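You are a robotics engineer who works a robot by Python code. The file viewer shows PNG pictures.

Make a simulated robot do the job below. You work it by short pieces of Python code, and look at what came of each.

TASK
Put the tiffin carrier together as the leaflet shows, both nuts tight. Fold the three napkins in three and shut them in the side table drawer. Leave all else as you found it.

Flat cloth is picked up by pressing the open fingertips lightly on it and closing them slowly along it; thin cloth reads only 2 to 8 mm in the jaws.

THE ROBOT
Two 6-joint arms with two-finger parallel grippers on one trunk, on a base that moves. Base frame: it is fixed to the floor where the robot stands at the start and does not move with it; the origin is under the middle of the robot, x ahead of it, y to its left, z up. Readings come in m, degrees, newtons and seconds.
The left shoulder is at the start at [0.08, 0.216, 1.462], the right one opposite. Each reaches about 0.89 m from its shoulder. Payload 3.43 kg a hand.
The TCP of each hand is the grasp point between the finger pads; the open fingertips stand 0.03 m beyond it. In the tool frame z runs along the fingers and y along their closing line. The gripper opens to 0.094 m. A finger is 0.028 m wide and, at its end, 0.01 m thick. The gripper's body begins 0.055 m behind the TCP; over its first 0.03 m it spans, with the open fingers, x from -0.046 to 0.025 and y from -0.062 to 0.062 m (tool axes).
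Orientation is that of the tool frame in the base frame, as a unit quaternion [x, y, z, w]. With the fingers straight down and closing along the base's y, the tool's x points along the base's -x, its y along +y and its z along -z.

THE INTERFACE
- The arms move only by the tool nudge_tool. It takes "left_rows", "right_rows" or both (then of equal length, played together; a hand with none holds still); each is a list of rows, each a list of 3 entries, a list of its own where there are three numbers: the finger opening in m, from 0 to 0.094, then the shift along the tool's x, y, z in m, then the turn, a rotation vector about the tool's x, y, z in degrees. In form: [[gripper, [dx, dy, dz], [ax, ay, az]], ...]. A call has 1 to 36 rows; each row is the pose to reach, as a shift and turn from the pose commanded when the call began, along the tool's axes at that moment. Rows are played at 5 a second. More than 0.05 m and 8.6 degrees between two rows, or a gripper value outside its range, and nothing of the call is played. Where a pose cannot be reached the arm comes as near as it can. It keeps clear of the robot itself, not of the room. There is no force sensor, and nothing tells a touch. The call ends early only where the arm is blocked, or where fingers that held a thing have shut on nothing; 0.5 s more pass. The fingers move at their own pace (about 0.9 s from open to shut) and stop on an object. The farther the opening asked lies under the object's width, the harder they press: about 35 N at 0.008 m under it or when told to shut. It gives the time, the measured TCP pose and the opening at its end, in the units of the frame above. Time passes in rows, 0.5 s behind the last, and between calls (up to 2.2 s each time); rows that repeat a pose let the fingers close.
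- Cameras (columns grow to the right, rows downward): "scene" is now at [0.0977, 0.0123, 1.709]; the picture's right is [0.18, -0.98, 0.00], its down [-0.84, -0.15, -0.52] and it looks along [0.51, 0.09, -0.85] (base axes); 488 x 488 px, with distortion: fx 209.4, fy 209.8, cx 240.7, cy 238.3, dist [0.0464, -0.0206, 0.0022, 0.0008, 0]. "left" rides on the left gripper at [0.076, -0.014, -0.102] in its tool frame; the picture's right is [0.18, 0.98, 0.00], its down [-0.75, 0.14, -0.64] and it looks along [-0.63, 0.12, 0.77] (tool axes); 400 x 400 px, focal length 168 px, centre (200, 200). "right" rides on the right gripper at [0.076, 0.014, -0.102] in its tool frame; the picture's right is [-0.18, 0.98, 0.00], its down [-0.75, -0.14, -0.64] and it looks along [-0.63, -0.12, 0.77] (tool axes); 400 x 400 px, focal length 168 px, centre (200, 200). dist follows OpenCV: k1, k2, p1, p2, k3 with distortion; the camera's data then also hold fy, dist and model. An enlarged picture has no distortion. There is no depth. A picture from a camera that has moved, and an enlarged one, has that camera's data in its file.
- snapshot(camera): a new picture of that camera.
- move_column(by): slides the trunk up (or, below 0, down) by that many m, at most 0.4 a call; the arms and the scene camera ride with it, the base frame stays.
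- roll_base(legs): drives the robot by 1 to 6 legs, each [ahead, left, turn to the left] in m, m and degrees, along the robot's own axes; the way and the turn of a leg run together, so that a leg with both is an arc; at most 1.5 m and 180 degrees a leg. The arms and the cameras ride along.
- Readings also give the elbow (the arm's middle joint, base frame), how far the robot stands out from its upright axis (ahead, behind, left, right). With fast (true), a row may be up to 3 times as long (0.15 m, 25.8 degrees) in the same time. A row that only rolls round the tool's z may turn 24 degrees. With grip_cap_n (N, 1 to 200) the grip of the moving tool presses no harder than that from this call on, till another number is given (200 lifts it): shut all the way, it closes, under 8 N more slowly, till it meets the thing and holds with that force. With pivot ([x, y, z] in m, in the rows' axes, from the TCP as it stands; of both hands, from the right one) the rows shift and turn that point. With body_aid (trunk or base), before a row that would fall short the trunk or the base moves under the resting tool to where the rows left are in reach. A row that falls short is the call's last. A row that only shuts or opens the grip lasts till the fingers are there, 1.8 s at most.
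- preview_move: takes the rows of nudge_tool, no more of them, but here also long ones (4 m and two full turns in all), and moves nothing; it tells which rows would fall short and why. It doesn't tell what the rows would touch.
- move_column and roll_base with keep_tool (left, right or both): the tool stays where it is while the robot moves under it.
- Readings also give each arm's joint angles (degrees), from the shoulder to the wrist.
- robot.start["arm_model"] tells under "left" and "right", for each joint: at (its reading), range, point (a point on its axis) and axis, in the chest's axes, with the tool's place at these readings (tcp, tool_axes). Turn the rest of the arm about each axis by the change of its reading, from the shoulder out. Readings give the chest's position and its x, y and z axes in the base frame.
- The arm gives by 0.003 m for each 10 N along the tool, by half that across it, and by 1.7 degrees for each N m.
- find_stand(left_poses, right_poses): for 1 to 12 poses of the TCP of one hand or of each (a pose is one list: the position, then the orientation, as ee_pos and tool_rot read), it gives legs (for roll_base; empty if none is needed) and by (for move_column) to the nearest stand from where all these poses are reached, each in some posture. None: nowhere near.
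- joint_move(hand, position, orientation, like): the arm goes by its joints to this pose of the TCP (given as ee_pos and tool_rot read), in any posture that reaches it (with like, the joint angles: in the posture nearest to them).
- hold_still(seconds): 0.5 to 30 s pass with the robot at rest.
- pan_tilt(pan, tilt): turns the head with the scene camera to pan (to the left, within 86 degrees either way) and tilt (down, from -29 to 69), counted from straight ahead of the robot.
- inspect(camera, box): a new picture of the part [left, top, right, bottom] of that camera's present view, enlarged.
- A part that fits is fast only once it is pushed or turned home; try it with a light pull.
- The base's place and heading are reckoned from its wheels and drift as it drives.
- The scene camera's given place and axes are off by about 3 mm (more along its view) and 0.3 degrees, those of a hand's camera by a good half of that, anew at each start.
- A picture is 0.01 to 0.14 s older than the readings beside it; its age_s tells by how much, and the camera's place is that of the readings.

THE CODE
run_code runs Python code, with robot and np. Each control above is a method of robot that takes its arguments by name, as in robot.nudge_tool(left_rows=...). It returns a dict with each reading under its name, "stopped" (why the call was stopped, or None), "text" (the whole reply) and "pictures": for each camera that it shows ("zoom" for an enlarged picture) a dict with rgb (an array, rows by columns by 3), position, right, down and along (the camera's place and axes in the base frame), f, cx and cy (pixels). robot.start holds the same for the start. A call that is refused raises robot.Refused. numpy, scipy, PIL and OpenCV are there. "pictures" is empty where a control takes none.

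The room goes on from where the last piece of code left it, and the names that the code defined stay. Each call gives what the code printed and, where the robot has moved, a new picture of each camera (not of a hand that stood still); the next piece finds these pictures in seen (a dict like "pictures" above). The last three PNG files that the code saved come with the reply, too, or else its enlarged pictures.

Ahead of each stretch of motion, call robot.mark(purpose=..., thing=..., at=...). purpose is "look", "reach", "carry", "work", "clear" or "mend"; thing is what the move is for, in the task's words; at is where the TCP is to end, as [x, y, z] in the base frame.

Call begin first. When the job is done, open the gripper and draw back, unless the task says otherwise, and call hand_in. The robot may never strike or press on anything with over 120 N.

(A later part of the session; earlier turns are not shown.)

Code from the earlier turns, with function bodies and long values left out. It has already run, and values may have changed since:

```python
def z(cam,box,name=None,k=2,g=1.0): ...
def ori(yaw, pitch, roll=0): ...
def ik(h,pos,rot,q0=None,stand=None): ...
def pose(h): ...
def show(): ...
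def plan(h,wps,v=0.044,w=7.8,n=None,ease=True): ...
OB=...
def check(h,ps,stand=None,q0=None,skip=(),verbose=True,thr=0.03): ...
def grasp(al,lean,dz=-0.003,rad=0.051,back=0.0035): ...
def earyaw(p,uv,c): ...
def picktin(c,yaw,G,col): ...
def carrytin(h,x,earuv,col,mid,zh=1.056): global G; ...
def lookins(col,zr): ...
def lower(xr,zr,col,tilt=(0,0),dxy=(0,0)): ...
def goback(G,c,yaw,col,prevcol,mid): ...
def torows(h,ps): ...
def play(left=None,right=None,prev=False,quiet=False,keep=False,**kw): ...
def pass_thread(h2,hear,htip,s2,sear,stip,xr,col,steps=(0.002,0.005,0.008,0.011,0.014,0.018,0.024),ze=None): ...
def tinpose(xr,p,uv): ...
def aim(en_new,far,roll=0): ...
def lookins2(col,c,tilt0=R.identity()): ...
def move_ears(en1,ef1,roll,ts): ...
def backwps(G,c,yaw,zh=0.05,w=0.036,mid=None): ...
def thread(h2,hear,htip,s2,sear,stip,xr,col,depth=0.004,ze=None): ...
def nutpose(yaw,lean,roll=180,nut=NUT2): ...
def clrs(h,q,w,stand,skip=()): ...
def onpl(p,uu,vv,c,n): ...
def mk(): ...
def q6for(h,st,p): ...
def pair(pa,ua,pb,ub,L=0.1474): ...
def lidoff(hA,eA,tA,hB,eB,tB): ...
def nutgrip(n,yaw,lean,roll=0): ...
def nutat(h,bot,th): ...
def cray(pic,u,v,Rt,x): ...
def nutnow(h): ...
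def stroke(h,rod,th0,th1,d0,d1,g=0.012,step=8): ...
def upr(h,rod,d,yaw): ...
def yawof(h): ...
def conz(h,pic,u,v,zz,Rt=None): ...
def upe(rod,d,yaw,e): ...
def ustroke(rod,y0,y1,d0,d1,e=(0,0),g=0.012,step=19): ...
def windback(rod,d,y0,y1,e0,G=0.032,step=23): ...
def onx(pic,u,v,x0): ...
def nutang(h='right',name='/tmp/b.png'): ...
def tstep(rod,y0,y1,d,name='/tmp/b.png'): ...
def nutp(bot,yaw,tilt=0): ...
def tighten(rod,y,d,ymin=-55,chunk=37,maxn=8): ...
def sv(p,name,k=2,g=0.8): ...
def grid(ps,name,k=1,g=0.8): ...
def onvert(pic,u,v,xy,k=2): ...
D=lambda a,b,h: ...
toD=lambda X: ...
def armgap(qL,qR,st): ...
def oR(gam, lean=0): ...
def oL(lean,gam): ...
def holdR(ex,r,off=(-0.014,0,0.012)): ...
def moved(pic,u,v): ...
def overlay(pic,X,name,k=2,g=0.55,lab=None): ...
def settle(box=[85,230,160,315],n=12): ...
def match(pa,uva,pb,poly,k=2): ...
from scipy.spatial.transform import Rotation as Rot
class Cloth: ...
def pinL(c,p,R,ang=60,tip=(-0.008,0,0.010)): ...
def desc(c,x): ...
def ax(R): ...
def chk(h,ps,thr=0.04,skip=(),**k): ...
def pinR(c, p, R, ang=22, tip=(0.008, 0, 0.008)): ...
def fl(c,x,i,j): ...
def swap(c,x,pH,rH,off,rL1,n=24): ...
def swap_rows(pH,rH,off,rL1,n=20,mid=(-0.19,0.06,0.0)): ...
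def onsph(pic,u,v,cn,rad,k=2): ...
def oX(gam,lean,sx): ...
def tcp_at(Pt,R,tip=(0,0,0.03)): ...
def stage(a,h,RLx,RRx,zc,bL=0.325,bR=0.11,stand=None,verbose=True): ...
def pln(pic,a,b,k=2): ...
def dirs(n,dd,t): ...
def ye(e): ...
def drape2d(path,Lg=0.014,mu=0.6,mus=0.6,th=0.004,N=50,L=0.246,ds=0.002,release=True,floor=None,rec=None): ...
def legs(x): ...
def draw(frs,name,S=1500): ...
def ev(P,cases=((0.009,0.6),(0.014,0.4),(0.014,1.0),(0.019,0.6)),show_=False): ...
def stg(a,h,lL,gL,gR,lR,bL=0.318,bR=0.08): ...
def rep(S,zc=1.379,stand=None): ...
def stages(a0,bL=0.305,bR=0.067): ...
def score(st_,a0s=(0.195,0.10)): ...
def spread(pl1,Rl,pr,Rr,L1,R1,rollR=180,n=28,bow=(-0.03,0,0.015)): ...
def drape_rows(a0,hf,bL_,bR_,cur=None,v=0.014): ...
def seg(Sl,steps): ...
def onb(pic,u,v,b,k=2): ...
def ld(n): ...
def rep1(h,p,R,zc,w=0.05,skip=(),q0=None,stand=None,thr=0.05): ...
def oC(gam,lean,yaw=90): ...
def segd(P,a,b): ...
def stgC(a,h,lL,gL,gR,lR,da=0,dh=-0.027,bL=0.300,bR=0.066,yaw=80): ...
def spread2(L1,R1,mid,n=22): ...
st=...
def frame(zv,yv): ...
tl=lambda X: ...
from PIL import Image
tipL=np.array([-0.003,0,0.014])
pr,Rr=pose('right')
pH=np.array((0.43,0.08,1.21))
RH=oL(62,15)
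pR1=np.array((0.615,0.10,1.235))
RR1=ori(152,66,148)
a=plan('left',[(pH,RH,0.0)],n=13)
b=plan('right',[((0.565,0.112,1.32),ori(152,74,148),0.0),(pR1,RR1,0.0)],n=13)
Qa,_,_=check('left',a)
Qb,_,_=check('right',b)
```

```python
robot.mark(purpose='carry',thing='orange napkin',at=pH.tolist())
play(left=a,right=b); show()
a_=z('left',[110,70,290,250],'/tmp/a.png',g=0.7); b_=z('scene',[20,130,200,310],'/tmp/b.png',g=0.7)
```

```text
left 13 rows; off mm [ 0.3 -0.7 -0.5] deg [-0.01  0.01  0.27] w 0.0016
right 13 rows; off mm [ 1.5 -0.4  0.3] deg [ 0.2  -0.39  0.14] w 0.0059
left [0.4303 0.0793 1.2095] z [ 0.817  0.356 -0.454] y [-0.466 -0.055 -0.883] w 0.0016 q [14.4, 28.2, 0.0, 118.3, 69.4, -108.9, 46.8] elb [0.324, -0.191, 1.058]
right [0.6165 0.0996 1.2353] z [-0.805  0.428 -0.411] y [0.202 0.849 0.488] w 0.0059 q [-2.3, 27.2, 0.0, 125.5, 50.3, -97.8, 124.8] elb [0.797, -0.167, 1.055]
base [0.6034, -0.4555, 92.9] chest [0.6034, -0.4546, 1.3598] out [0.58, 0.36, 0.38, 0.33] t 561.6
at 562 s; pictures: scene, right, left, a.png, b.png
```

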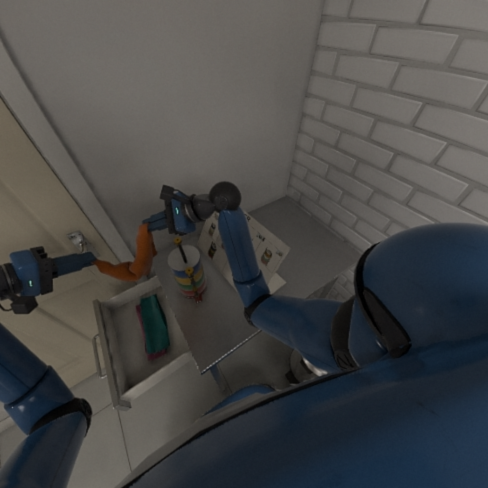

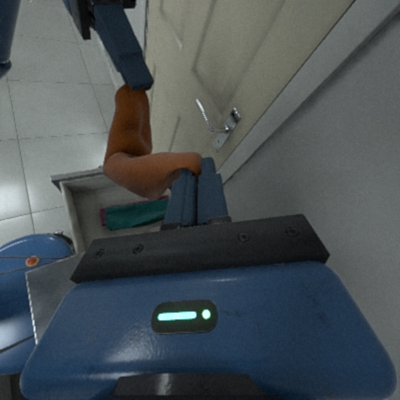

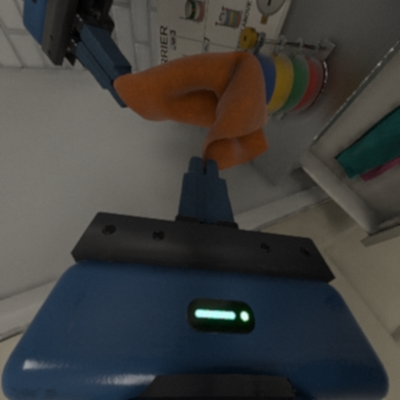

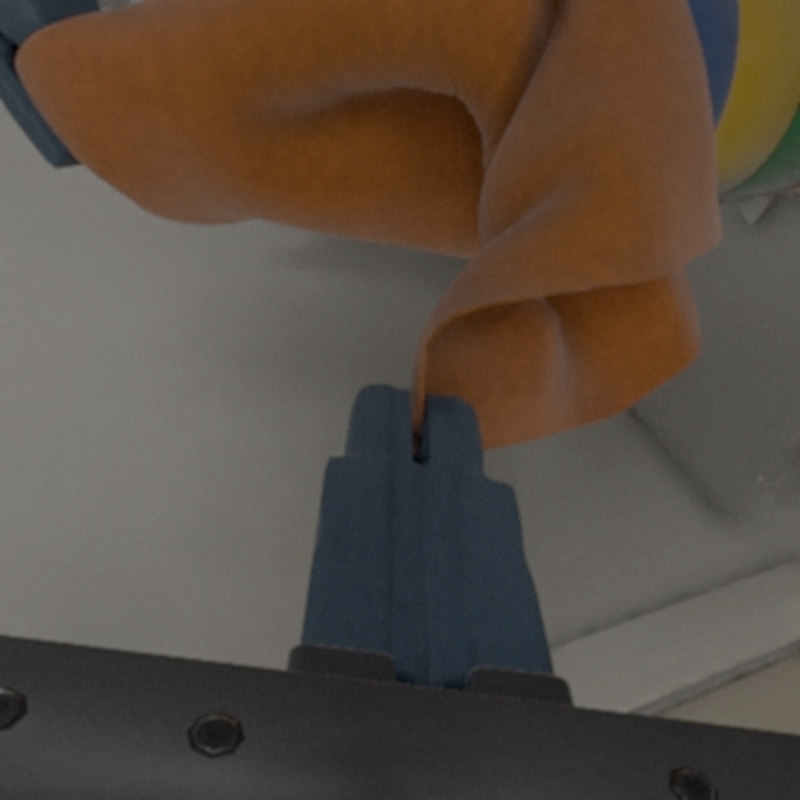

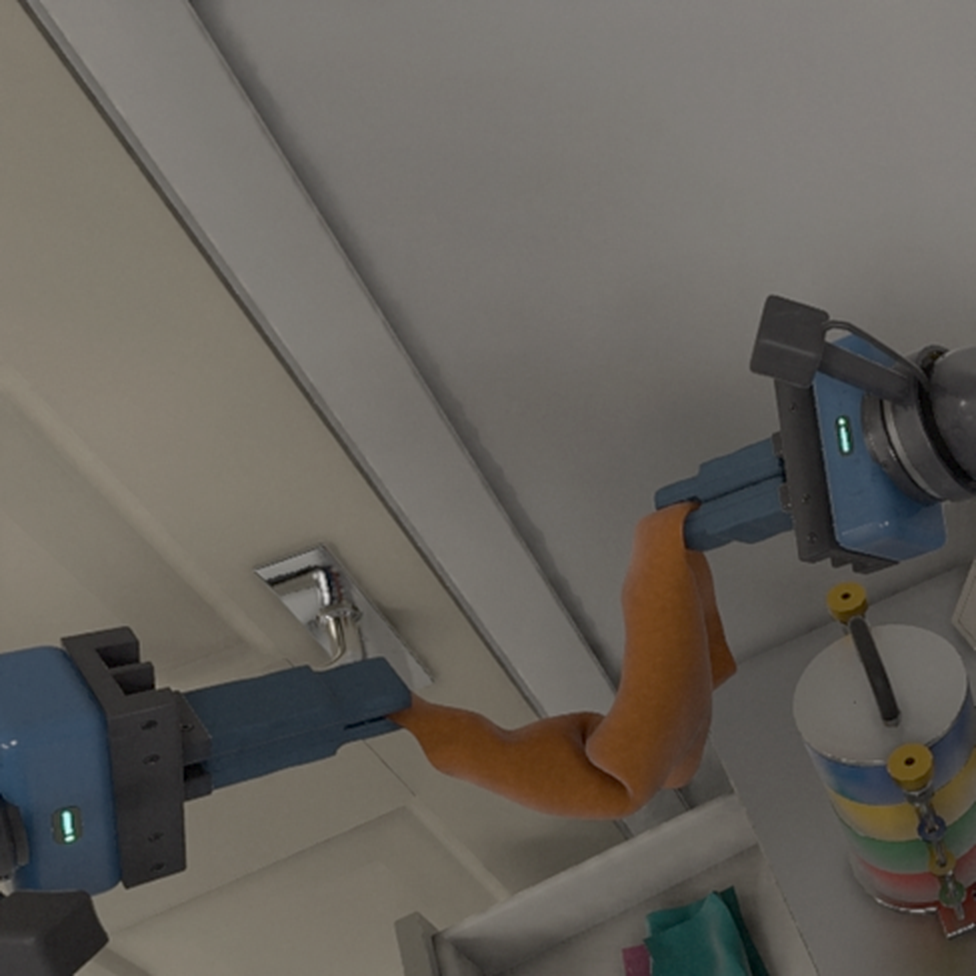

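```python
pr,Rr=pose('right'); p1=pr+Rr.apply([0,0,-0.03])+np.array([0,-0.015,-0.01])
robot.mark(purpose='clear',thing='orange napkin',at=p1.tolist())
play(right=[(pr,Rr,0.02),(pr,Rr,0.04),(pr+0.3*(p1-pr),Rr,0.045),(pr+0.7*(p1-pr),Rr,0.045),(p1,Rr,0.045)])
a_=z('left',[150,30,350,230],'/tmp/a.png',g=0.7); b_=z('scene',[50,220,200,370],'/tmp/b.png',g=0.7); c_=z('right',[60,60,220,220],'/tmp/c.png',g=0.7)
```

```text
right 5 rows; off mm [-0.7 -0.1  0.5] deg [-0.08 -0.12 -0.13] w 0.0449
at 565 s; pictures: scene, right, a.png, b.png, c.png
```

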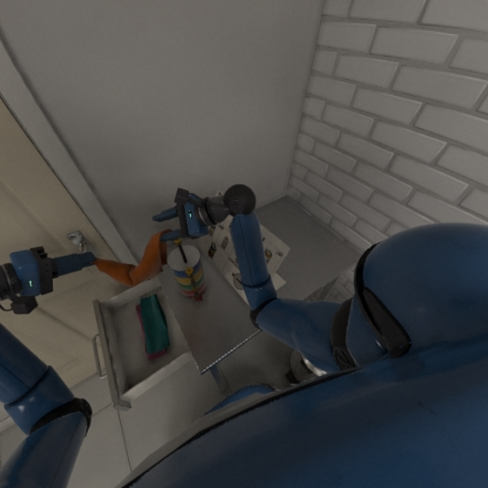

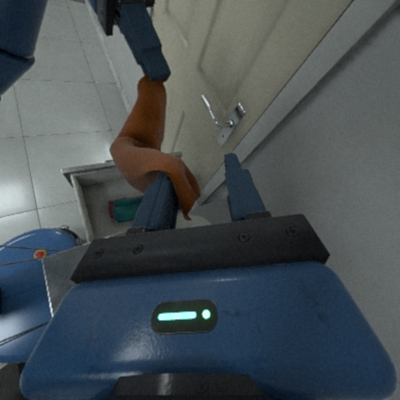

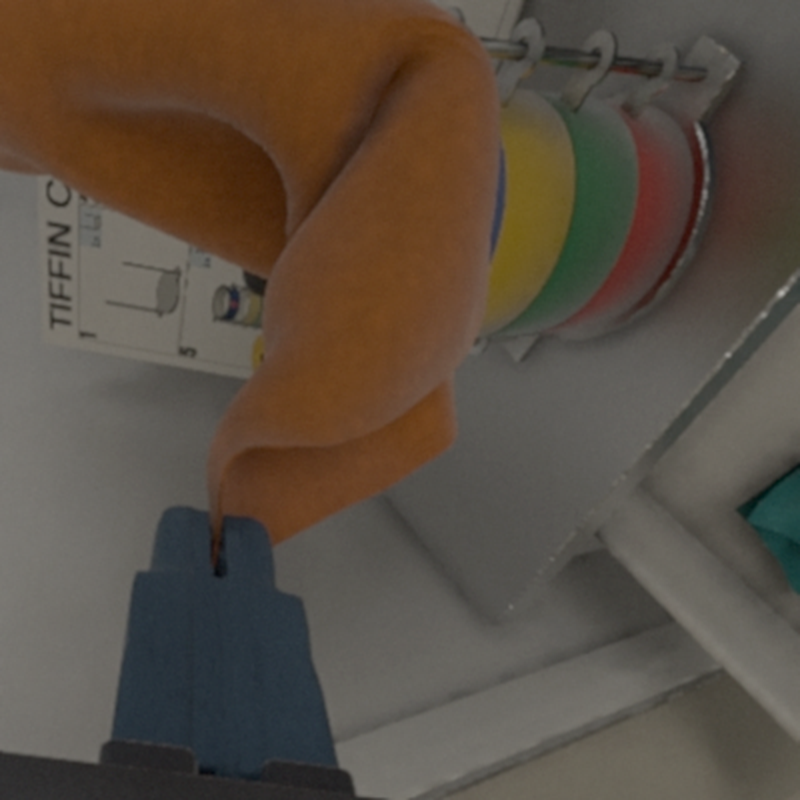

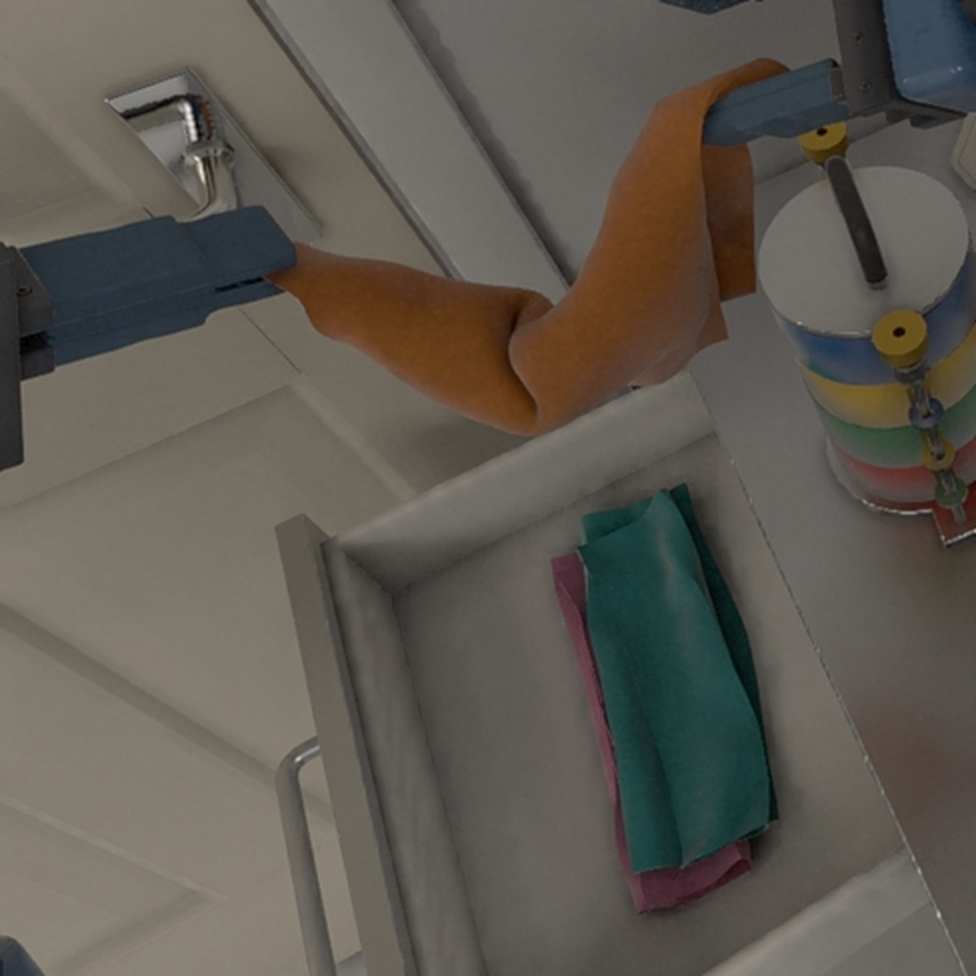

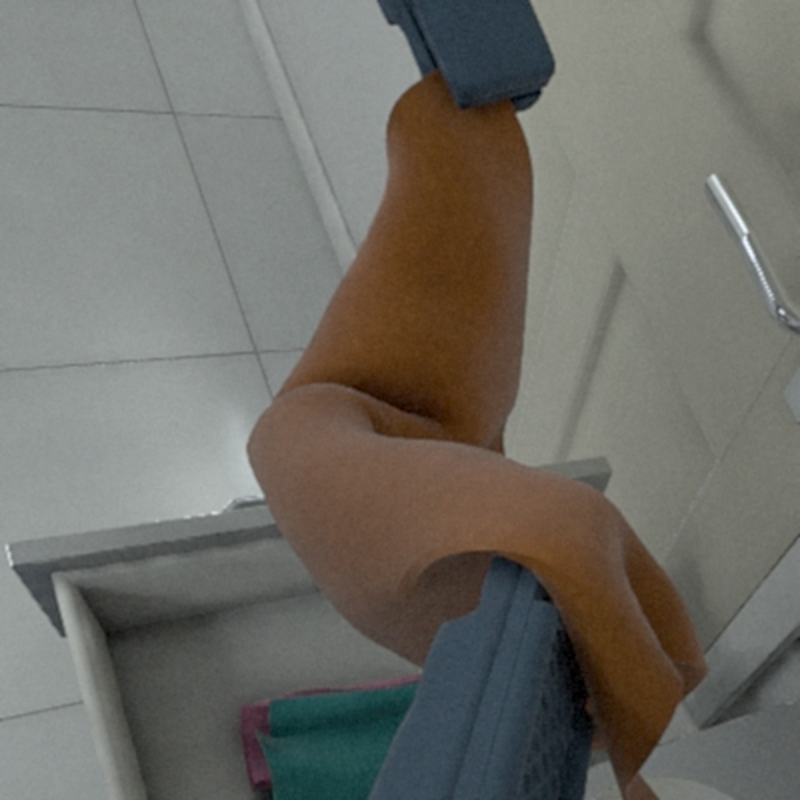

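```python
for pH,RH in [((0.39,0.08,1.21),oL(62,15)),((0.38,0.09,1.21),oL(64,18))]:
    print('L',pH,rep1('left',pH,RH,1.3598,w=0))
for p,Rq in [((0.62,0.03,1.18),ori(150,55,148)),((0.60,0.0,1.15),ori(145,50,148)),((0.60,-0.02,1.12),ori(140,50,148)),((0.58,-0.02,1.10),ori(135,50,148)),((0.58,0.0,1.12),ori(135,45,148)),((0.56,-0.03,1.05),ori(130,55,148))]:
    q,e,c=rep1('right',p,Rq,1.3598); print('R',p,q,e,c)
```

```text
L (0.39, 0.08, 1.21) (array([  19.,   30.,    0.,  115.,   73., -111.,   44.]), 0.0, {})
L (0.38, 0.09, 1.21) (array([  21.,   29.,    0.,  114.,   73., -108.,   43.]), 0.0, {})
R (0.62, 0.03, 1.18) [  -6.   18.    0.  137.   42. -107.  128.] 0.0 {}
R (0.6, 0.0, 1.15) [ -15.   12.    0.  141.   29. -108.  131.] 0.0 {}
R (0.6, -0.02, 1.12) [ -18.    4.    0.  144.   22. -101.  133.] 0.0 {}
R (0.58, -0.02, 1.1) [-25.   1.   0. 142.  13. -95. 138.] 0.0 {}
R (0.58, 0.0, 1.12) [ -24.   10.    0.  139.   13. -106.  139.] 0.0 {}
R (0.56, -0.03, 1.05) [-33.  -8.   0. 138.   4. -74. 144.] 0.0 {}
at 565 s; pictures: none, as the robot has not moved
```

```python
pH=np.array((0.39,0.08,1.21)); p1=np.array((0.605,-0.012,1.125)); R1=ori(140,50,148)
b=plan('right',[((0.625,0.025,1.185),ori(147,56,148),0.045),(p1,R1,0.045)],n=8); a=plan('left',[(pH,RH:=oL(62,15),0.0)],n=8)
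check('right',b,thr=0.06)
robot.mark(purpose='clear',thing='orange napkin',at=p1.tolist())
play(left=a,right=b)
a_=z('left',[180,50,380,250],'/tmp/a.png',g=0.7); b_=z('scene',[50,220,200,370],'/tmp/b.png',g=0.7); c_=z('right',[60,0,260,200],'/tmp/c.png',g=0.7)
```

```text
right 8 rows, ik err 0.0 q end [ -17.    6.    0.  144.   23. -102.  133.] min [ -17.    6.    0.  133.   23. -107.  128.] max [   0.   24.    0.  144.   52. -102.  133.] step 5.0
   near: {}
left 8 rows; off mm [0.  0.1 0.1] deg [ 0.09 -0.13 -0.16] w 0.0016
right 8 rows; off mm [-0.2  0.5 -0.1] deg [-0.03  0.01  0.04] w 0.0449
at 567 s; pictures: scene, right, left, a.png, b.png, c.png
```

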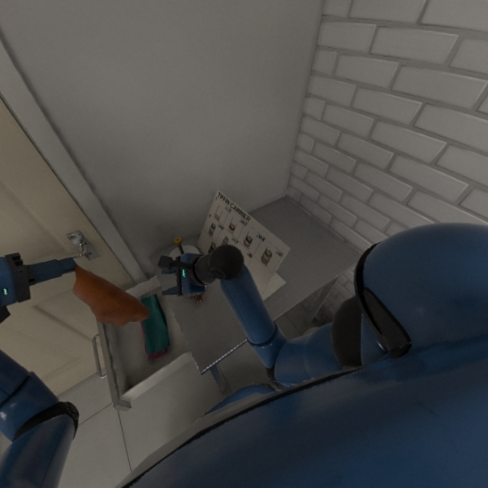

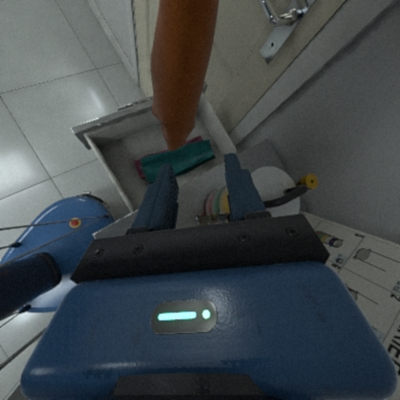

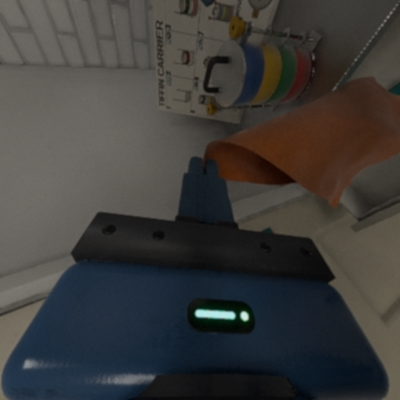

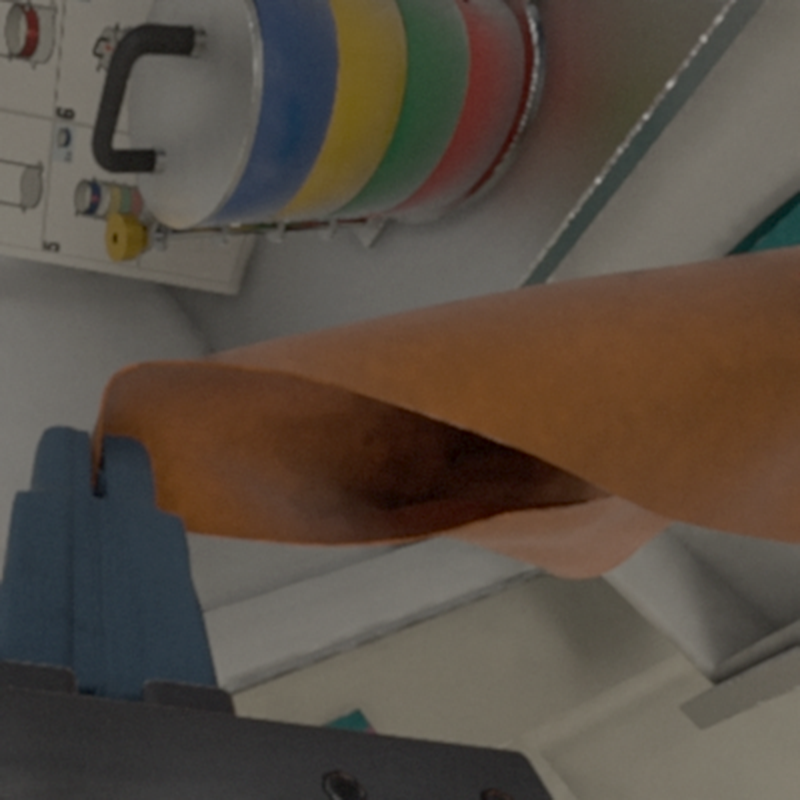

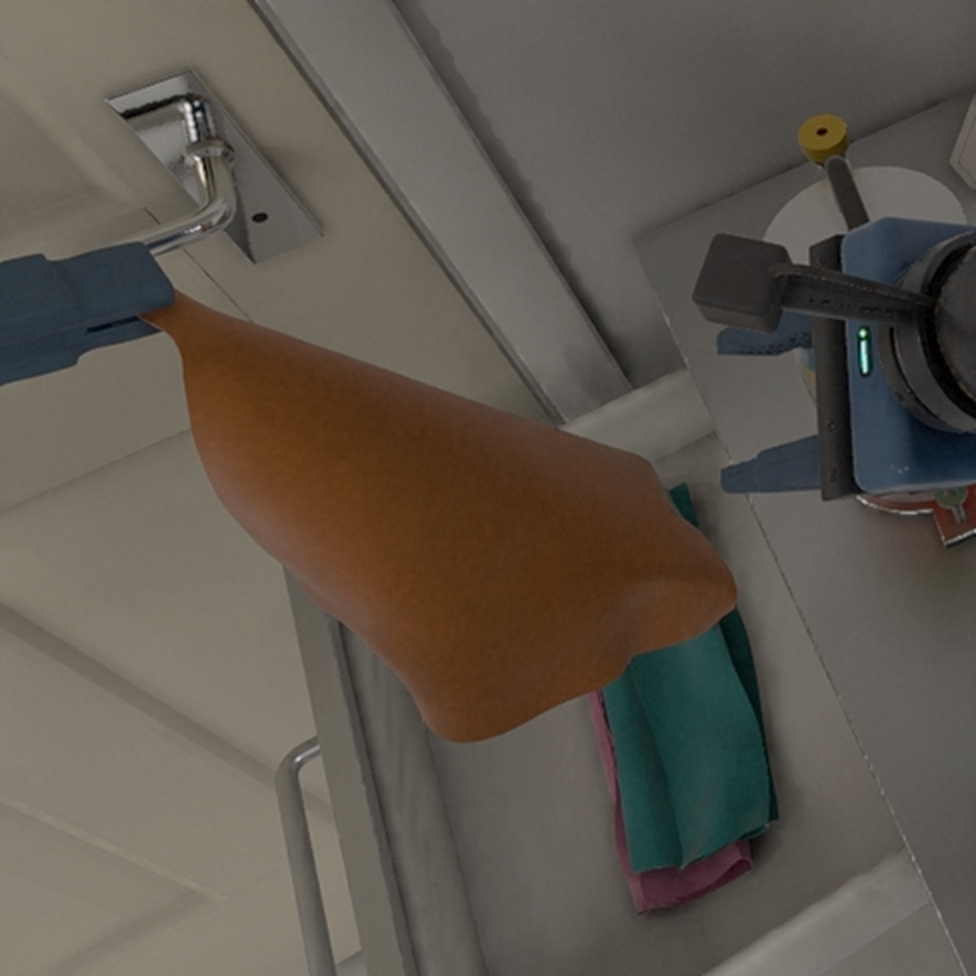

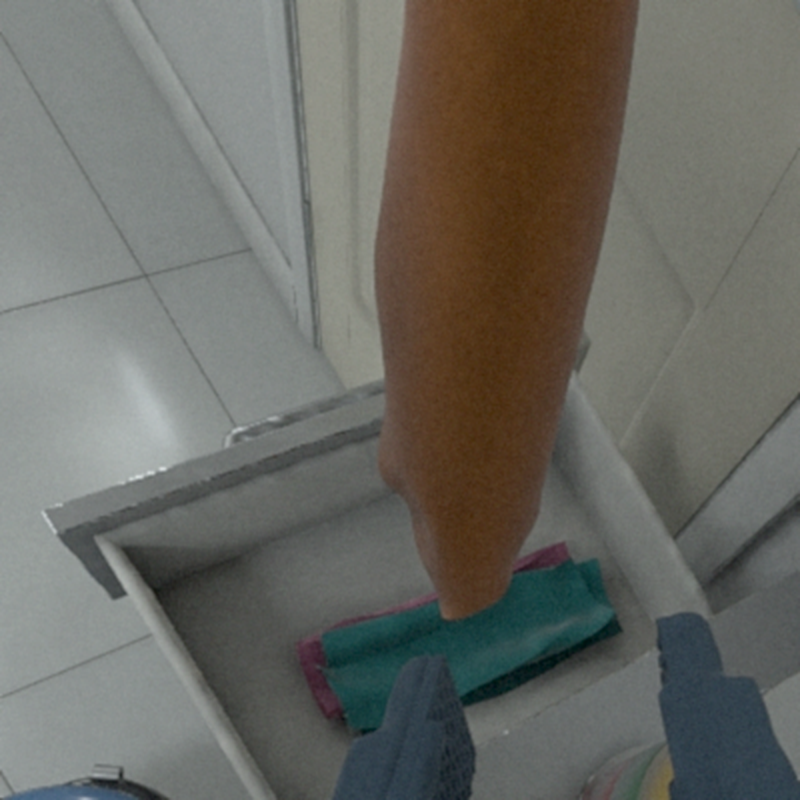

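```python
a_=z('left',[200,0,400,300],'/tmp/a.png',g=0.6); b_=z('scene',[50,240,170,360],'/tmp/b.png',g=0.6); c_=z('right',[90,0,270,180],'/tmp/c.png',g=0.6); print(robot.snapshot(camera='scene')['t'] if 0 else '')
```

```text
at 570 s; pictures: a.png, b.png, c.png
```

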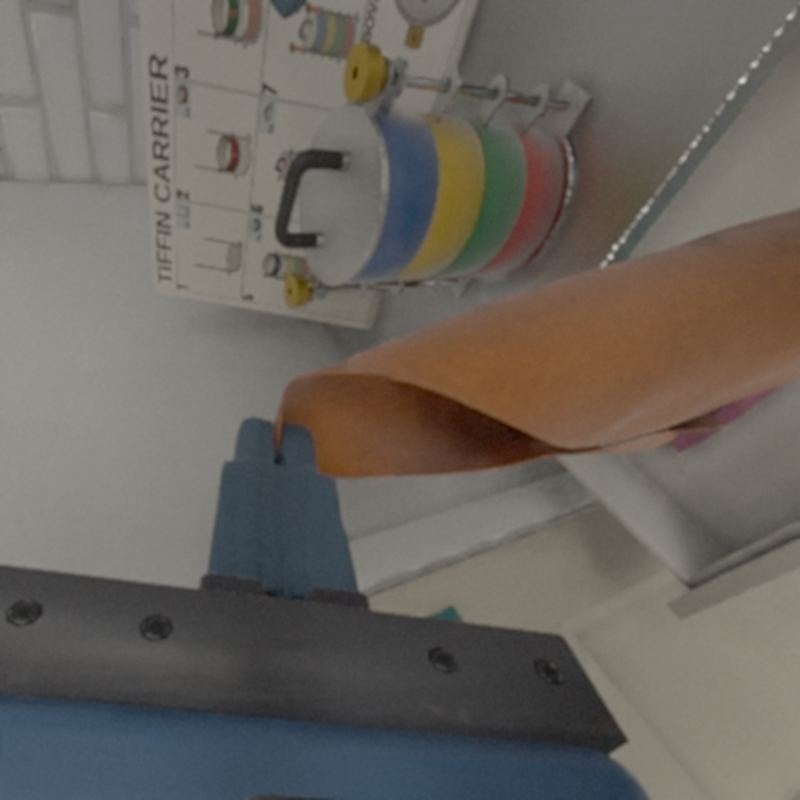

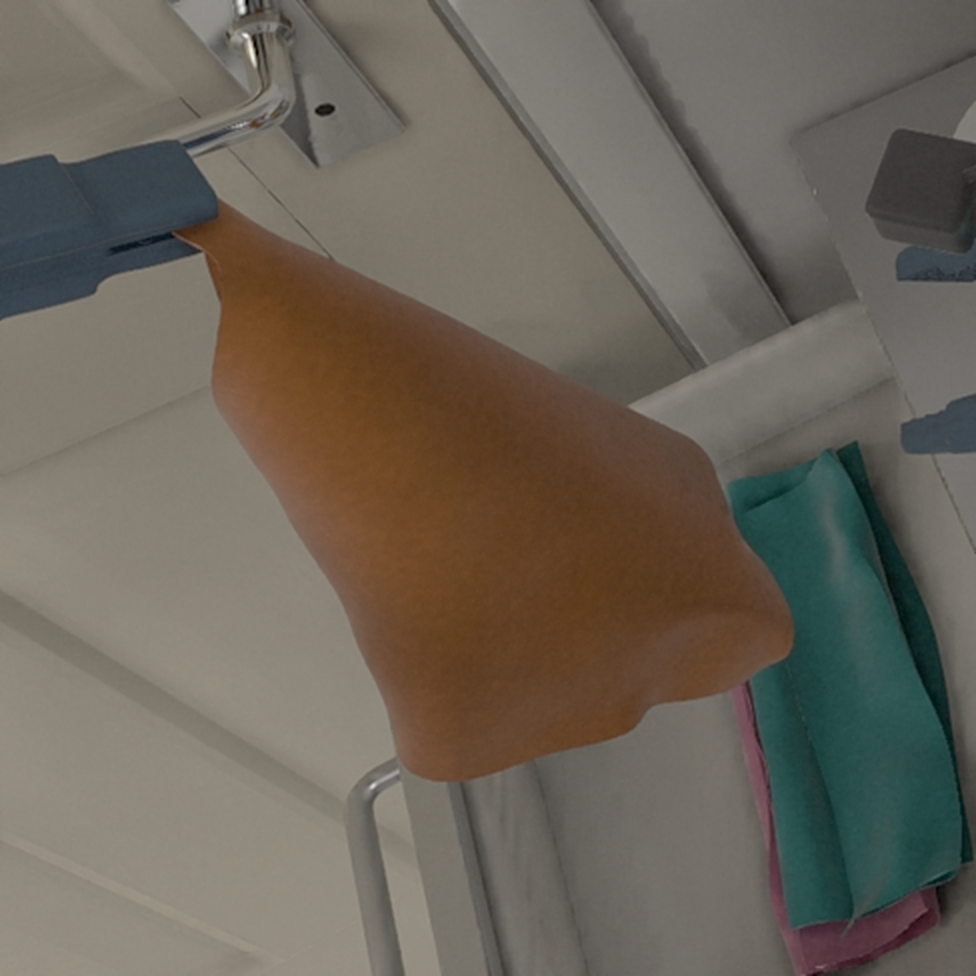

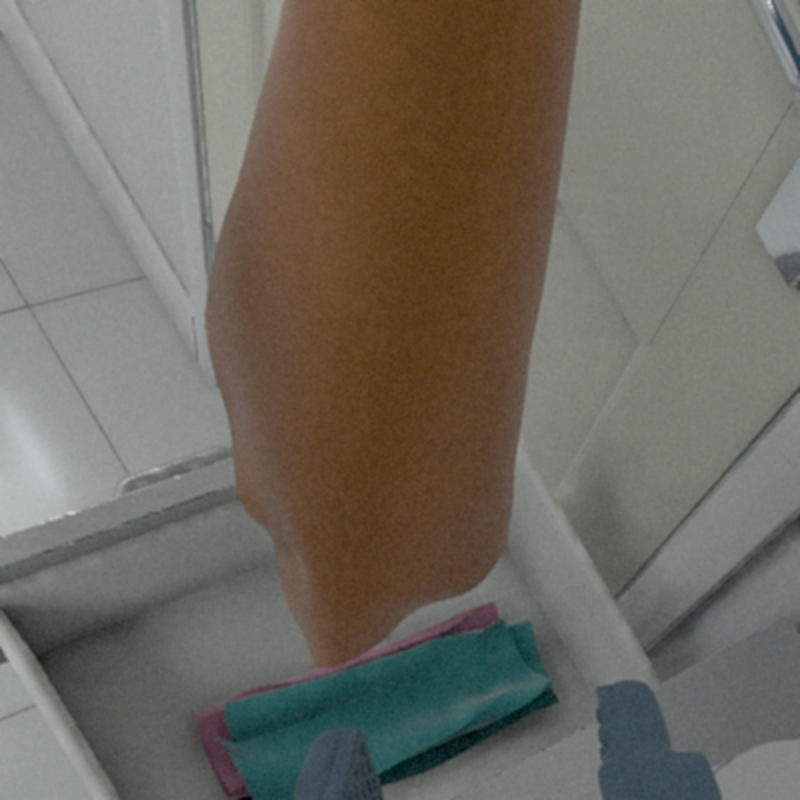

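```python
a_=z('left',[270,60,400,210],'/tmp/a.png',g=0.6); b_=z('scene',[50,240,170,360],'/tmp/b.png',g=0.6)
p=robot.snapshot(camera='left'); sv_=p['pictures']['left']['rgb']; Image.fromarray(np.clip(255*(sv_/255.)**0.6,0,255).astype(np.uint8)).resize((1000,1000),Image.LANCZOS).save('/tmp/c.png')
```

```text
at 573 s; pictures: a.png, b.png, c.png
```

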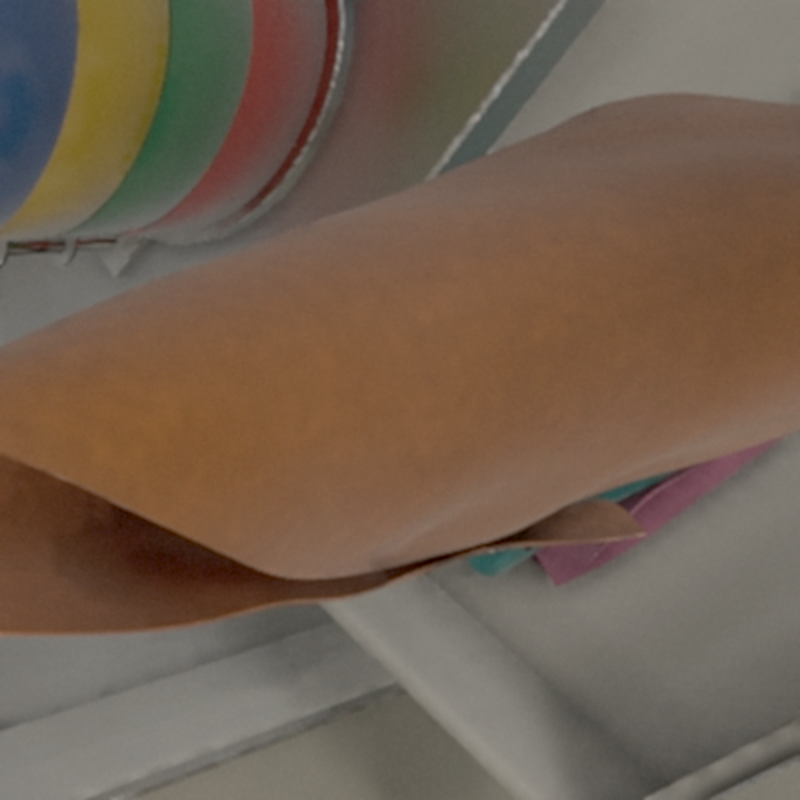

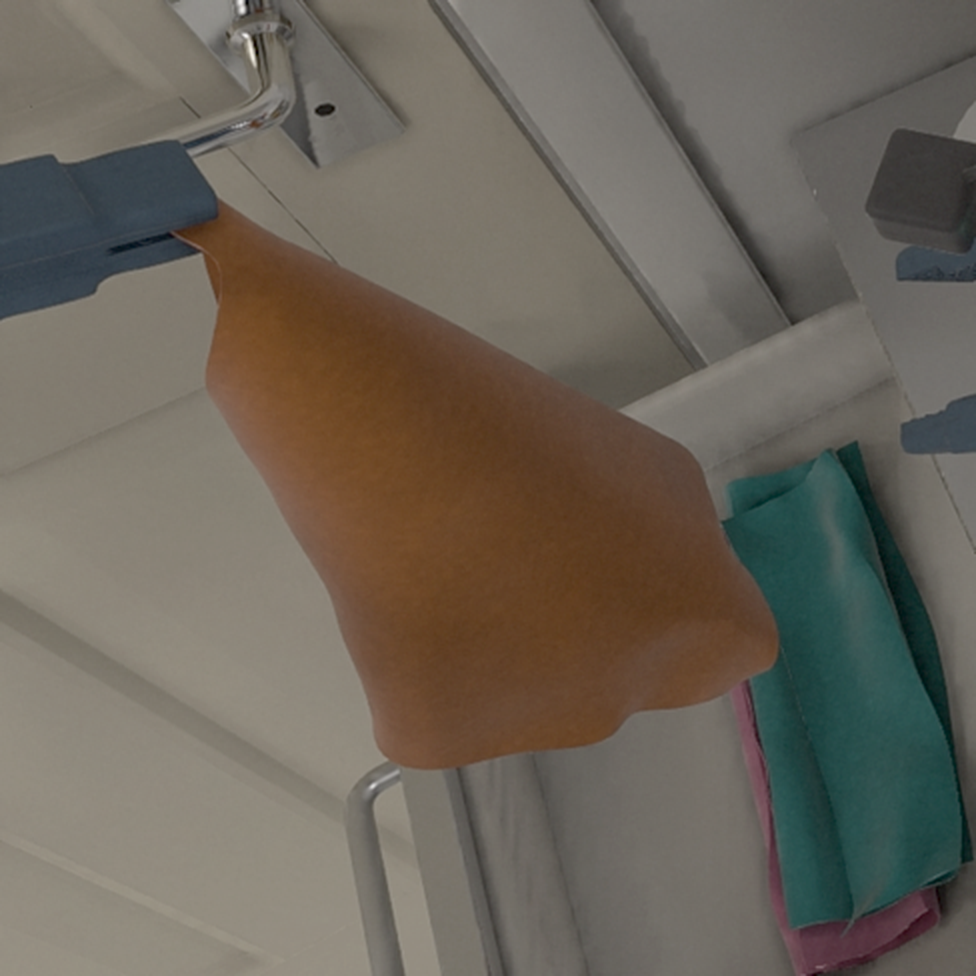

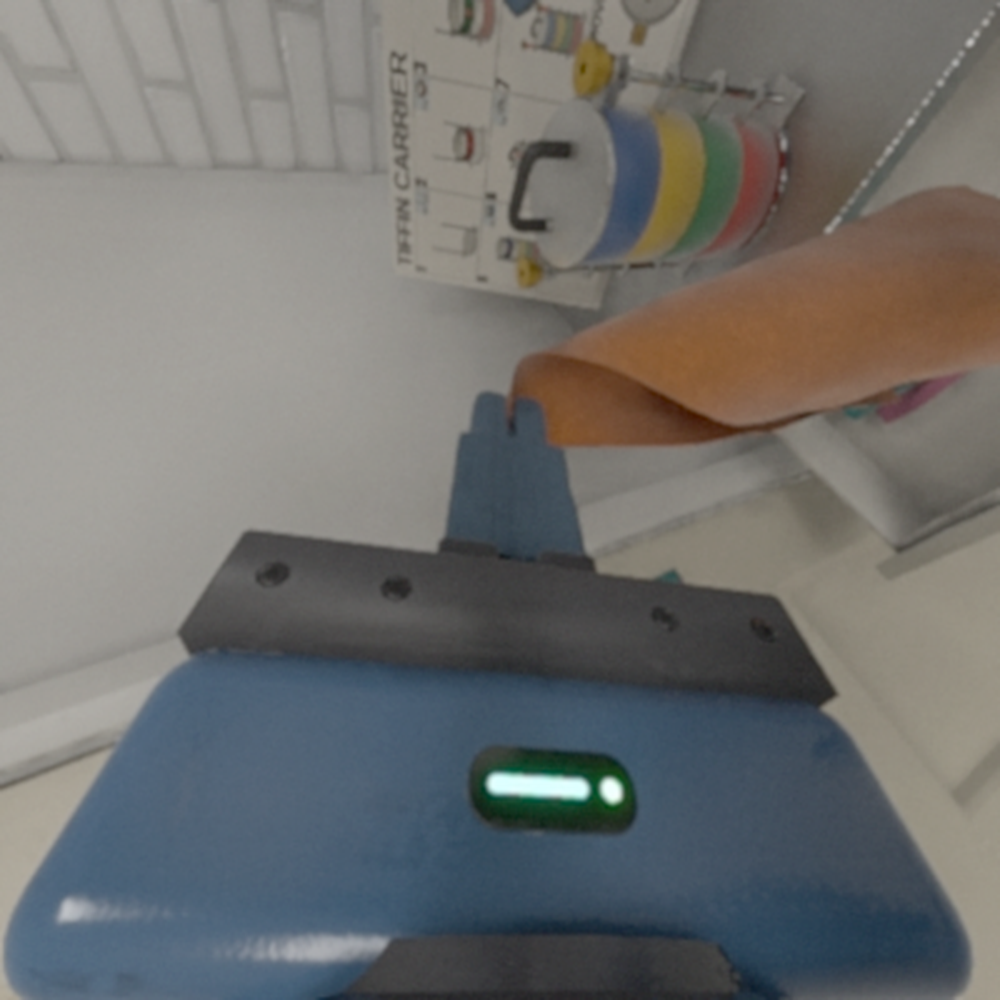

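```python
pl,Rl=pose('left'); K0=pl+Rl.apply(tipL); print(K0)
for r_ in (0.22,0.235): print(r_,onsph(a_,645,535,K0,r_))
print(onsph(a_,600,502,K0,0.245))
for yaw in (50,70,80,90,100):
    R_=Rot.from_euler('z',yaw,degrees=True)*oL(62,15)
    for c in [(0.44,0.10,1.21),(0.47,0.10,1.21)]:
        print(yaw,c,R_.apply([0,0,1]).round(2),R_.apply([1,0,0]).round(2),rep1('left',np.array(c)-R_.apply(tipL),R_,1.3598,w=0))
def oL2(lean,gam,yaw=90): return oL(lean,gam)*Rot.from_euler('z',-yaw,degrees=True)
print(oL2(0,0).apply([1,0,0]))
for (a1,h1,l,g) in [(0.195,0.295,33,14),(0.21,0.28,35,14),(0.132,0.25,30,14),(0.103,0.185,28,14),(0.189,0.115,28,16),(0.11,0.066,29,15)]:
    for yaw in (90,120,150,180):
        R_=oL2(l,g,yaw); print((a1,h1),yaw,rep1('left',D(a1,0.305,h1)-R_.apply(tipL),R_,1.35,w=0,q0=[10,10,0,100,60,-90,30-yaw]))
```

```text
[0.4005 0.0878 1.2042]
0.22 [array([ 0.3266, -0.0606,  1.3488]), array([0.3707, 0.0789, 0.9864])]
0.235 [array([ 0.3247, -0.0665,  1.3643]), array([0.3726, 0.0849, 0.9708])]
[array([ 0.3189, -0.0703,  1.3725]), array([0.3866, 0.0909, 0.9596])]
50 (0.44, 0.1, 1.21) [ 0.26  0.85 -0.45] [ 0.93 -0.34 -0.12] (array([ -3.,  18.,   0., 140.,  15., -96.,  76.]), 0.0, {})
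50 (0.47, 0.1, 1.21) [ 0.26  0.85 -0.45] [ 0.93 -0.34 -0.12] (array([ -9.,  18.,   0., 140.,   9., -96.,  78.]), 0.0, {})
70 (0.44, 0.1, 1.21) [-0.05  0.89 -0.45] [ 0.99 -0.01 -0.12] (array([-16.,  18.,   0., 140., -15., -96.,  88.]), 0.0, {})
70 (0.47, 0.1, 1.21) [-0.05  0.89 -0.45] [ 0.99 -0.01 -0.12] (array([-22.,  19.,   0., 139., -20., -96.,  91.]), 0.0, {})
80 (0.44, 0.1, 1.21) [-0.2   0.87 -0.45] [ 0.98  0.17 -0.12] (array([-22.,  20.,   0., 137., -29., -97.,  94.]), 0.0, {})
80 (0.47, 0.1, 1.21) [-0.2   0.87 -0.45] [ 0.98  0.17 -0.12] (array([-27.,  21.,   0., 135., -33., -97.,  97.]), 0.0, {})
90 (0.44, 0.1, 1.21) [-0.35  0.82 -0.45] [ 0.93  0.33 -0.12] (array([-27.,  22.,   0., 133., -41., -99., 101.]), 0.0, {})
90 (0.47, 0.1, 1.21) [-0.35  0.82 -0.45] [ 0.93  0.33 -0.12] (array([-31.,  23.,   0., 131., -45., -99., 103.]), 0.0, {})
100 (0.44, 0.1, 1.21) [-0.49  0.75 -0.45] [ 0.86  0.49 -0.12] (array([ -30.,   24.,    0.,  128.,  -52., -101.,  107.]), 0.0, {})
100 (0.47, 0.1, 1.21) [-0.49  0.75 -0.45] [ 0.86  0.49 -0.12] (array([ -34.,   26.,    0.,  125.,  -55., -102.,  109.]), 0.0, {})
[0.9938 0.1115 0.    ]
(0.195, 0.295) 90 (array([ -4.,  36.,   0.,  78.,  30., -93., 109.]), 0.0, {})
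(0.195, 0.295) 120 (array([ -12.,   31.,    0.,   91.,   15.,  -92., -172.]), 0.154, {})
(0.195, 0.295) 150 (array([  -7.,   34.,    0.,   84.,   24.,  -94., -172.]), 0.06, {})
(0.195, 0.295) 180 (array([  -3.,   36.,    0.,   77.,   30.,  -93., -162.]), 0.0, {})
(0.21, 0.28) 90 (array([ -5.,  35.,   0.,  76.,  31., -90., 108.]), 0.0, {})
(0.21, 0.28) 120 (array([ -14.,   29.,    0.,   90.,   12.,  -87., -172.]), 0.151, {})
(0.21, 0.28) 150 (array([  -8.,   33.,    0.,   83.,   24.,  -90., -172.]), 0.06, {})
(0.21, 0.28) 180 (array([  -4.,   36.,    0.,   75.,   31.,  -89., -162.]), 0.0, {})
(0.132, 0.25) 90 (array([  2.,  33.,   0.,  75.,  29., -92., 101.]), 0.0, {})
(0.132, 0.25) 120 (array([ -10.,   26.,    0.,   90.,    7.,  -86., -172.]), 0.176, {})
(0.132, 0.25) 150 (array([  -3.,   31.,    0.,   84.,   20.,  -92., -172.]), 0.084, {})
(0.132, 0.25) 180 (array([   2.,   34.,    0.,   74.,   29.,  -91., -170.]), 0.0, {'hand-lever': 0.001})
(0.103, 0.185) 90 (array([  4.,  32.,   0.,  67.,  27., -84.,  93.]), 0.0, {})
(0.103, 0.185) 120 (array([ -13.,   21.,    0.,   80.,  -10.,  -65., -172.]), 0.184, {})
(0.103, 0.185) 150 (array([  -3.,   28.,    0.,   77.,   13.,  -83., -172.]), 0.101, {'hand-lever': 0.023})
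(0.103, 0.185) 180 (array([   4.,   32.,    0.,   68.,   25.,  -84., -172.]), 0.015, {'hand-lever': 0.001})
(0.189, 0.115) 90 (array([ -5.,  33.,   0.,  52.,  26., -66.,  96.]), 0.0, {})
(0.189, 0.115) 120 (array([ -21.,   27.,    0.,   54.,  -20.,  -43., -172.]), 0.144, {'hand-stack': 0.018, 'hand-dfar': 0.034, 'fore-stack': 0.026})
(0.189, 0.115) 150 (array([ -13.,   29.,    0.,   62.,    7.,  -64., -172.]), 0.08, {})
(0.189, 0.115) 180 (array([  -5.,   33.,    0.,   53.,   25.,  -66., -172.]), 0.007, {})
(0.11, 0.066) 90 (array([  4.,  37.,   0.,  36.,  33., -60.,  80.]), 0.0, {})
(0.11, 0.066) 120 (array([   4.,   53.,    0.,    2., -139.,   48.,  -83.]), 0.008, {'hand-dfront': 0.02, 'hand-dfar': 0.034})
(0.11, 0.066) 150 (array([  -7.,   28.,    0.,   55.,    3.,  -57., -172.]), 0.107, {})
(0.11, 0.066) 180 (array([   1.,   32.,    0.,   48.,   22.,  -62., -172.]), 0.039, {})
at 573 s; pictures: none, as the robot has not moved
```

```python
RH=Rot.from_euler('z',78,degrees=True)*oL(63,15)*Rot.from_euler('z',-35,degrees=True)
cH=np.array((0.43,0.11,1.255)); pH=cH-RH.apply(tipL)
print(RH.as_matrix().round(2),rep1('left',pH,RH,1.3598,w=0))
p1=np.array((0.505,-0.06,0.985)); R1=ori(115,103,0)
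print(rep1('right',p1,R1,1.3598,w=0.045,q0=[-30,-20,0,130,0,-10,0]))
pr,Rr=pose('right')
wp=[((0.565,-0.045,1.06),ori(128,75,80),0.045),(p1,R1,0.045)]
b=plan('right',wp); n=len(b); a=plan('left',[(pH,RH,0.0)],n=n)
Qa,_,_=check('left',a,thr=0.06);Qb,_,_=check('right',b,thr=0.06); print([armgap(x,y,st) for x,y in zip(Qa,Qb)])
play(left=a,right=b,prev=True)
```

```text
[[ 0.83  0.53 -0.17]
 [ 0.37 -0.29  0.88]
 [ 0.41 -0.8  -0.44]] (array([ -19.,   27.,    0.,  138.,  -25., -103.,  124.]), 0.0, {})
(array([ -58.,  -15.,    0.,  100., -116.,  -40.,  113.]), 0.0, {})
left 21 rows, ik err 0.0 q end [ -19.   27.    0.  138.  -25. -103.  124.] min [ -19.   19.    0.  116.  -25. -110.   46.] max [ 19.  29.   0. 142.  72. -92. 124.] step 6.0
   near: {}
right 21 rows, ik err 0.0 q end [ -58.  -15.    0.  100. -116.  -40.  113.] min [ -58.  -22.    0.  100. -116.  -99.   78.] max [-18.   4.   0. 145.  22. -27. 129.] step 13.0
   near: {('hand', 'table'): (0.055, 20)}
[0.188, 0.187, 0.187, 0.188, 0.191, 0.184, 0.171, 0.158, 0.145, 0.132, 0.119, 0.106, 0.096, 0.089, 0.086, 0.08, 0.068, 0.057, 0.039, 0.026, 0.022]
21 rows: every row is in reach
at 573 s; pictures: scene
```

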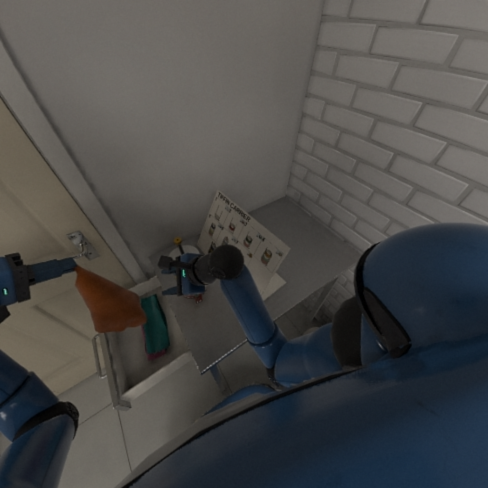

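```python
for cH in [(0.43,0.11,1.255),(0.39,0.11,1.255),(0.41,0.15,1.255)]:
  for yl,rl in [(55,55),(65,45),(78,35)]:
    RH=Rot.from_euler('z',yl,degrees=True)*oL(63,15)*Rot.from_euler('z',-rl,degrees=True)
    ql,el=ik('left',np.array(cH)-RH.apply(tipL),RH,stand=st)
    out=[]
    for yr in (105,120,135):
        R1=ori(yr,105,0); K=np.array(cH)+[0.01,-0.04,-0.235]; p1=K-R1.apply([0,0,0.02])
        qr,er=ik('right',p1,R1,q0=[-50,-15,0,100,-100,-40,100],stand=st); out.append((yr,armgap(ql,qr,st),round(er,3),np.round(qr[[0,4,5,6]]).tolist()))
    print(cH,yl,rl,np.round(ql),out)
```

```text
(0.43, 0.11, 1.255) 55 55 [  -4.   27.    0.  140.   10. -103.  135.] [(105, 0.046, 0.0, [-52.0, -114.0, -42.0, 108.0]), (120, 0.087, 0.0, [-44.0, -132.0, -23.0, 130.0]), (135, 0.098, 0.022, [-40.0, -164.0, -12.0, 165.0])]
(0.43, 0.11, 1.255) 65 45 [ -11.   26.    0.  140.   -6. -103.  129.] [(105, 0.032, 0.0, [-52.0, -114.0, -42.0, 108.0]), (120, 0.077, 0.0, [-44.0, -132.0, -23.0, 130.0]), (135, 0.087, 0.022, [-40.0, -164.0, -12.0, 165.0])]
(0.43, 0.11, 1.255) 78 35 [ -19.   27.    0.  138.  -25. -103.  124.] [(105, 0.019, 0.0, [-52.0, -114.0, -42.0, 108.0]), (120, 0.06, 0.0, [-44.0, -132.0, -23.0, 130.0]), (135, 0.078, 0.022, [-40.0, -164.0, -12.0, 165.0])]
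(0.39, 0.11, 1.255) 55 55 [   3.   27.    0.  140.   16. -103.  133.] [(105, 0.036, 0.0, [-55.0, -114.0, -46.0, 109.0]), (120, 0.08, 0.0, [-48.0, -128.0, -26.0, 125.0]), (135, 0.098, 0.013, [-42.0, -164.0, -14.0, 164.0])]
(0.39, 0.11, 1.255) 65 45 [  -3.   26.    0.  141.    1. -103.  127.] [(105, 0.022, 0.0, [-55.0, -114.0, -46.0, 109.0]), (120, 0.066, 0.0, [-48.0, -128.0, -26.0, 125.0]), (135, 0.087, 0.013, [-42.0, -164.0, -14.0, 164.0])]
(0.39, 0.11, 1.255) 78 35 [ -12.   27.    0.  139.  -18. -103.  122.] [(105, 0.01, 0.0, [-55.0, -114.0, -46.0, 109.0]), (120, 0.048, 0.0, [-48.0, -128.0, -26.0, 125.0]), (135, 0.077, 0.013, [-42.0, -164.0, -14.0, 164.0])]
(0.41, 0.15, 1.255) 55 55 [ -1.  30.   0. 132.  13. -98. 133.] [(105, 0.057, 0.0, [-49.0, -117.0, -41.0, 113.0]), (120, 0.103, 0.0, [-42.0, -139.0, -22.0, 137.0]), (135, 0.127, 0.0, [-34.0, -26.0, 18.0, 27.0])]
(0.41, 0.15, 1.255) 65 45 [ -7.  29.   0. 133.  -2. -98. 128.] [(105, 0.045, 0.0, [-49.0, -117.0, -41.0, 113.0]), (120, 0.089, 0.0, [-42.0, -139.0, -22.0, 137.0]), (135, 0.117, 0.0, [-34.0, -26.0, 18.0, 27.0])]
(0.41, 0.15, 1.255) 78 35 [-14.  30.   0. 131. -20. -98. 125.] [(105, 0.035, 0.0, [-49.0, -117.0, -41.0, 113.0]), (120, 0.073, 0.0, [-42.0, -139.0, -22.0, 137.0]), (135, 0.107, 0.0, [-34.0, -26.0, 18.0, 27.0])]
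at 573 s; pictures: none, as the robot has not moved
```

```python
RH=Rot.from_euler('z',62,degrees=True)*oL(63,15)*Rot.from_euler('z',-48,degrees=True)
cH=np.array((0.425,0.135,1.255)); pH=cH-RH.apply(tipL)
R1=ori(120,92,0); p1=np.array((0.50,-0.025,1.015))
wp=[((0.56,-0.028,1.07),ori(130,72,76),0.045),(p1,R1,0.045)]
b=plan('right',wp); n=len(b); a=plan('left',[(pH,RH,0.0)],n=n)
Qa,_,_=check('left',a,thr=0.07);Qb,_,_=check('right',b,thr=0.07); print([armgap(x,y,st) for x,y in zip(Qa,Qb)])
r=robot.preview_move(left_rows=torows('left',a),right_rows=torows('right',b)); print(r['text'])
```

```text
left 21 rows, ik err 0.0 q end [  -7.   28.    0.  136.    0. -100.  130.] min [  -7.   22.    0.  116.    0. -110.   46.] max [ 20.  29.   0. 137.  72. -92. 130.] step 5.0
   near: {}
right 21 rows, ik err 0.0 q end [-50. -14.   0. 112. -76. -23.  74.] min [-50. -17.   0. 112. -76. -99.  55.] max [-18.   4.   0. 144.  22. -23. 129.] step 12.0
   near: {}
[0.188, 0.186, 0.185, 0.185, 0.187, 0.19, 0.181, 0.17, 0.16, 0.151, 0.141, 0.133, 0.123, 0.115, 0.11, 0.107, 0.1, 0.089, 0.074, 0.063, 0.057]
every row is in reach
at 573 s; pictures: scene
```

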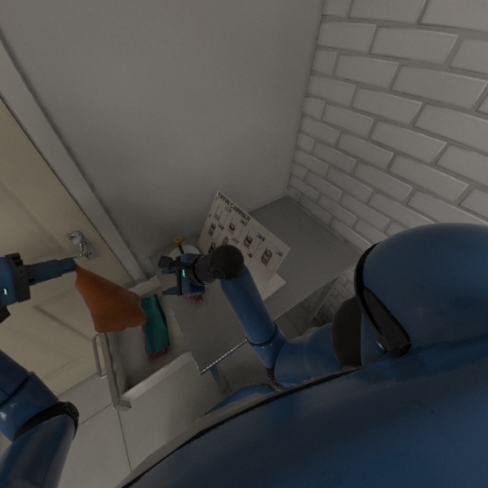

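```python
robot.mark(purpose='reach',thing='second corner of the orange napkin',at=p1.tolist())
play(left=a,right=b); show()
```

```text
left 21 rows; off mm [ 0.5 -0.   0.2] deg [ 0.25  0.16 -0.06] w 0.0016
right 21 rows; off mm [-0.5 -0.1  0.9] deg [ 0.01  0.24 -0.02] w 0.0449
left [0.4268 0.1231 1.2631] z [ 0.076  0.897 -0.435] y [ 0.616 -0.385 -0.687] w 0.0016 q [-7.6, 28.1, 0.0, 136.0, 0.0, -99.9, 130.3] elb [0.401, -0.183, 1.058]
right [ 0.4995 -0.0251  1.0159] z [-0.499  0.866  0.037] y [-0.866 -0.5    0.004] w 0.0449 q [-50.0, -14.1, 0.0, 112.3, -76.1, -23.5, 74.2] elb [0.856, -0.396, 0.999]
base [0.6034, -0.4555, 92.9] chest [0.6034, -0.4548, 1.3598] out [0.62, 0.36, 0.37, 0.33] t 577.9
at 578 s; pictures: scene, right, left
```

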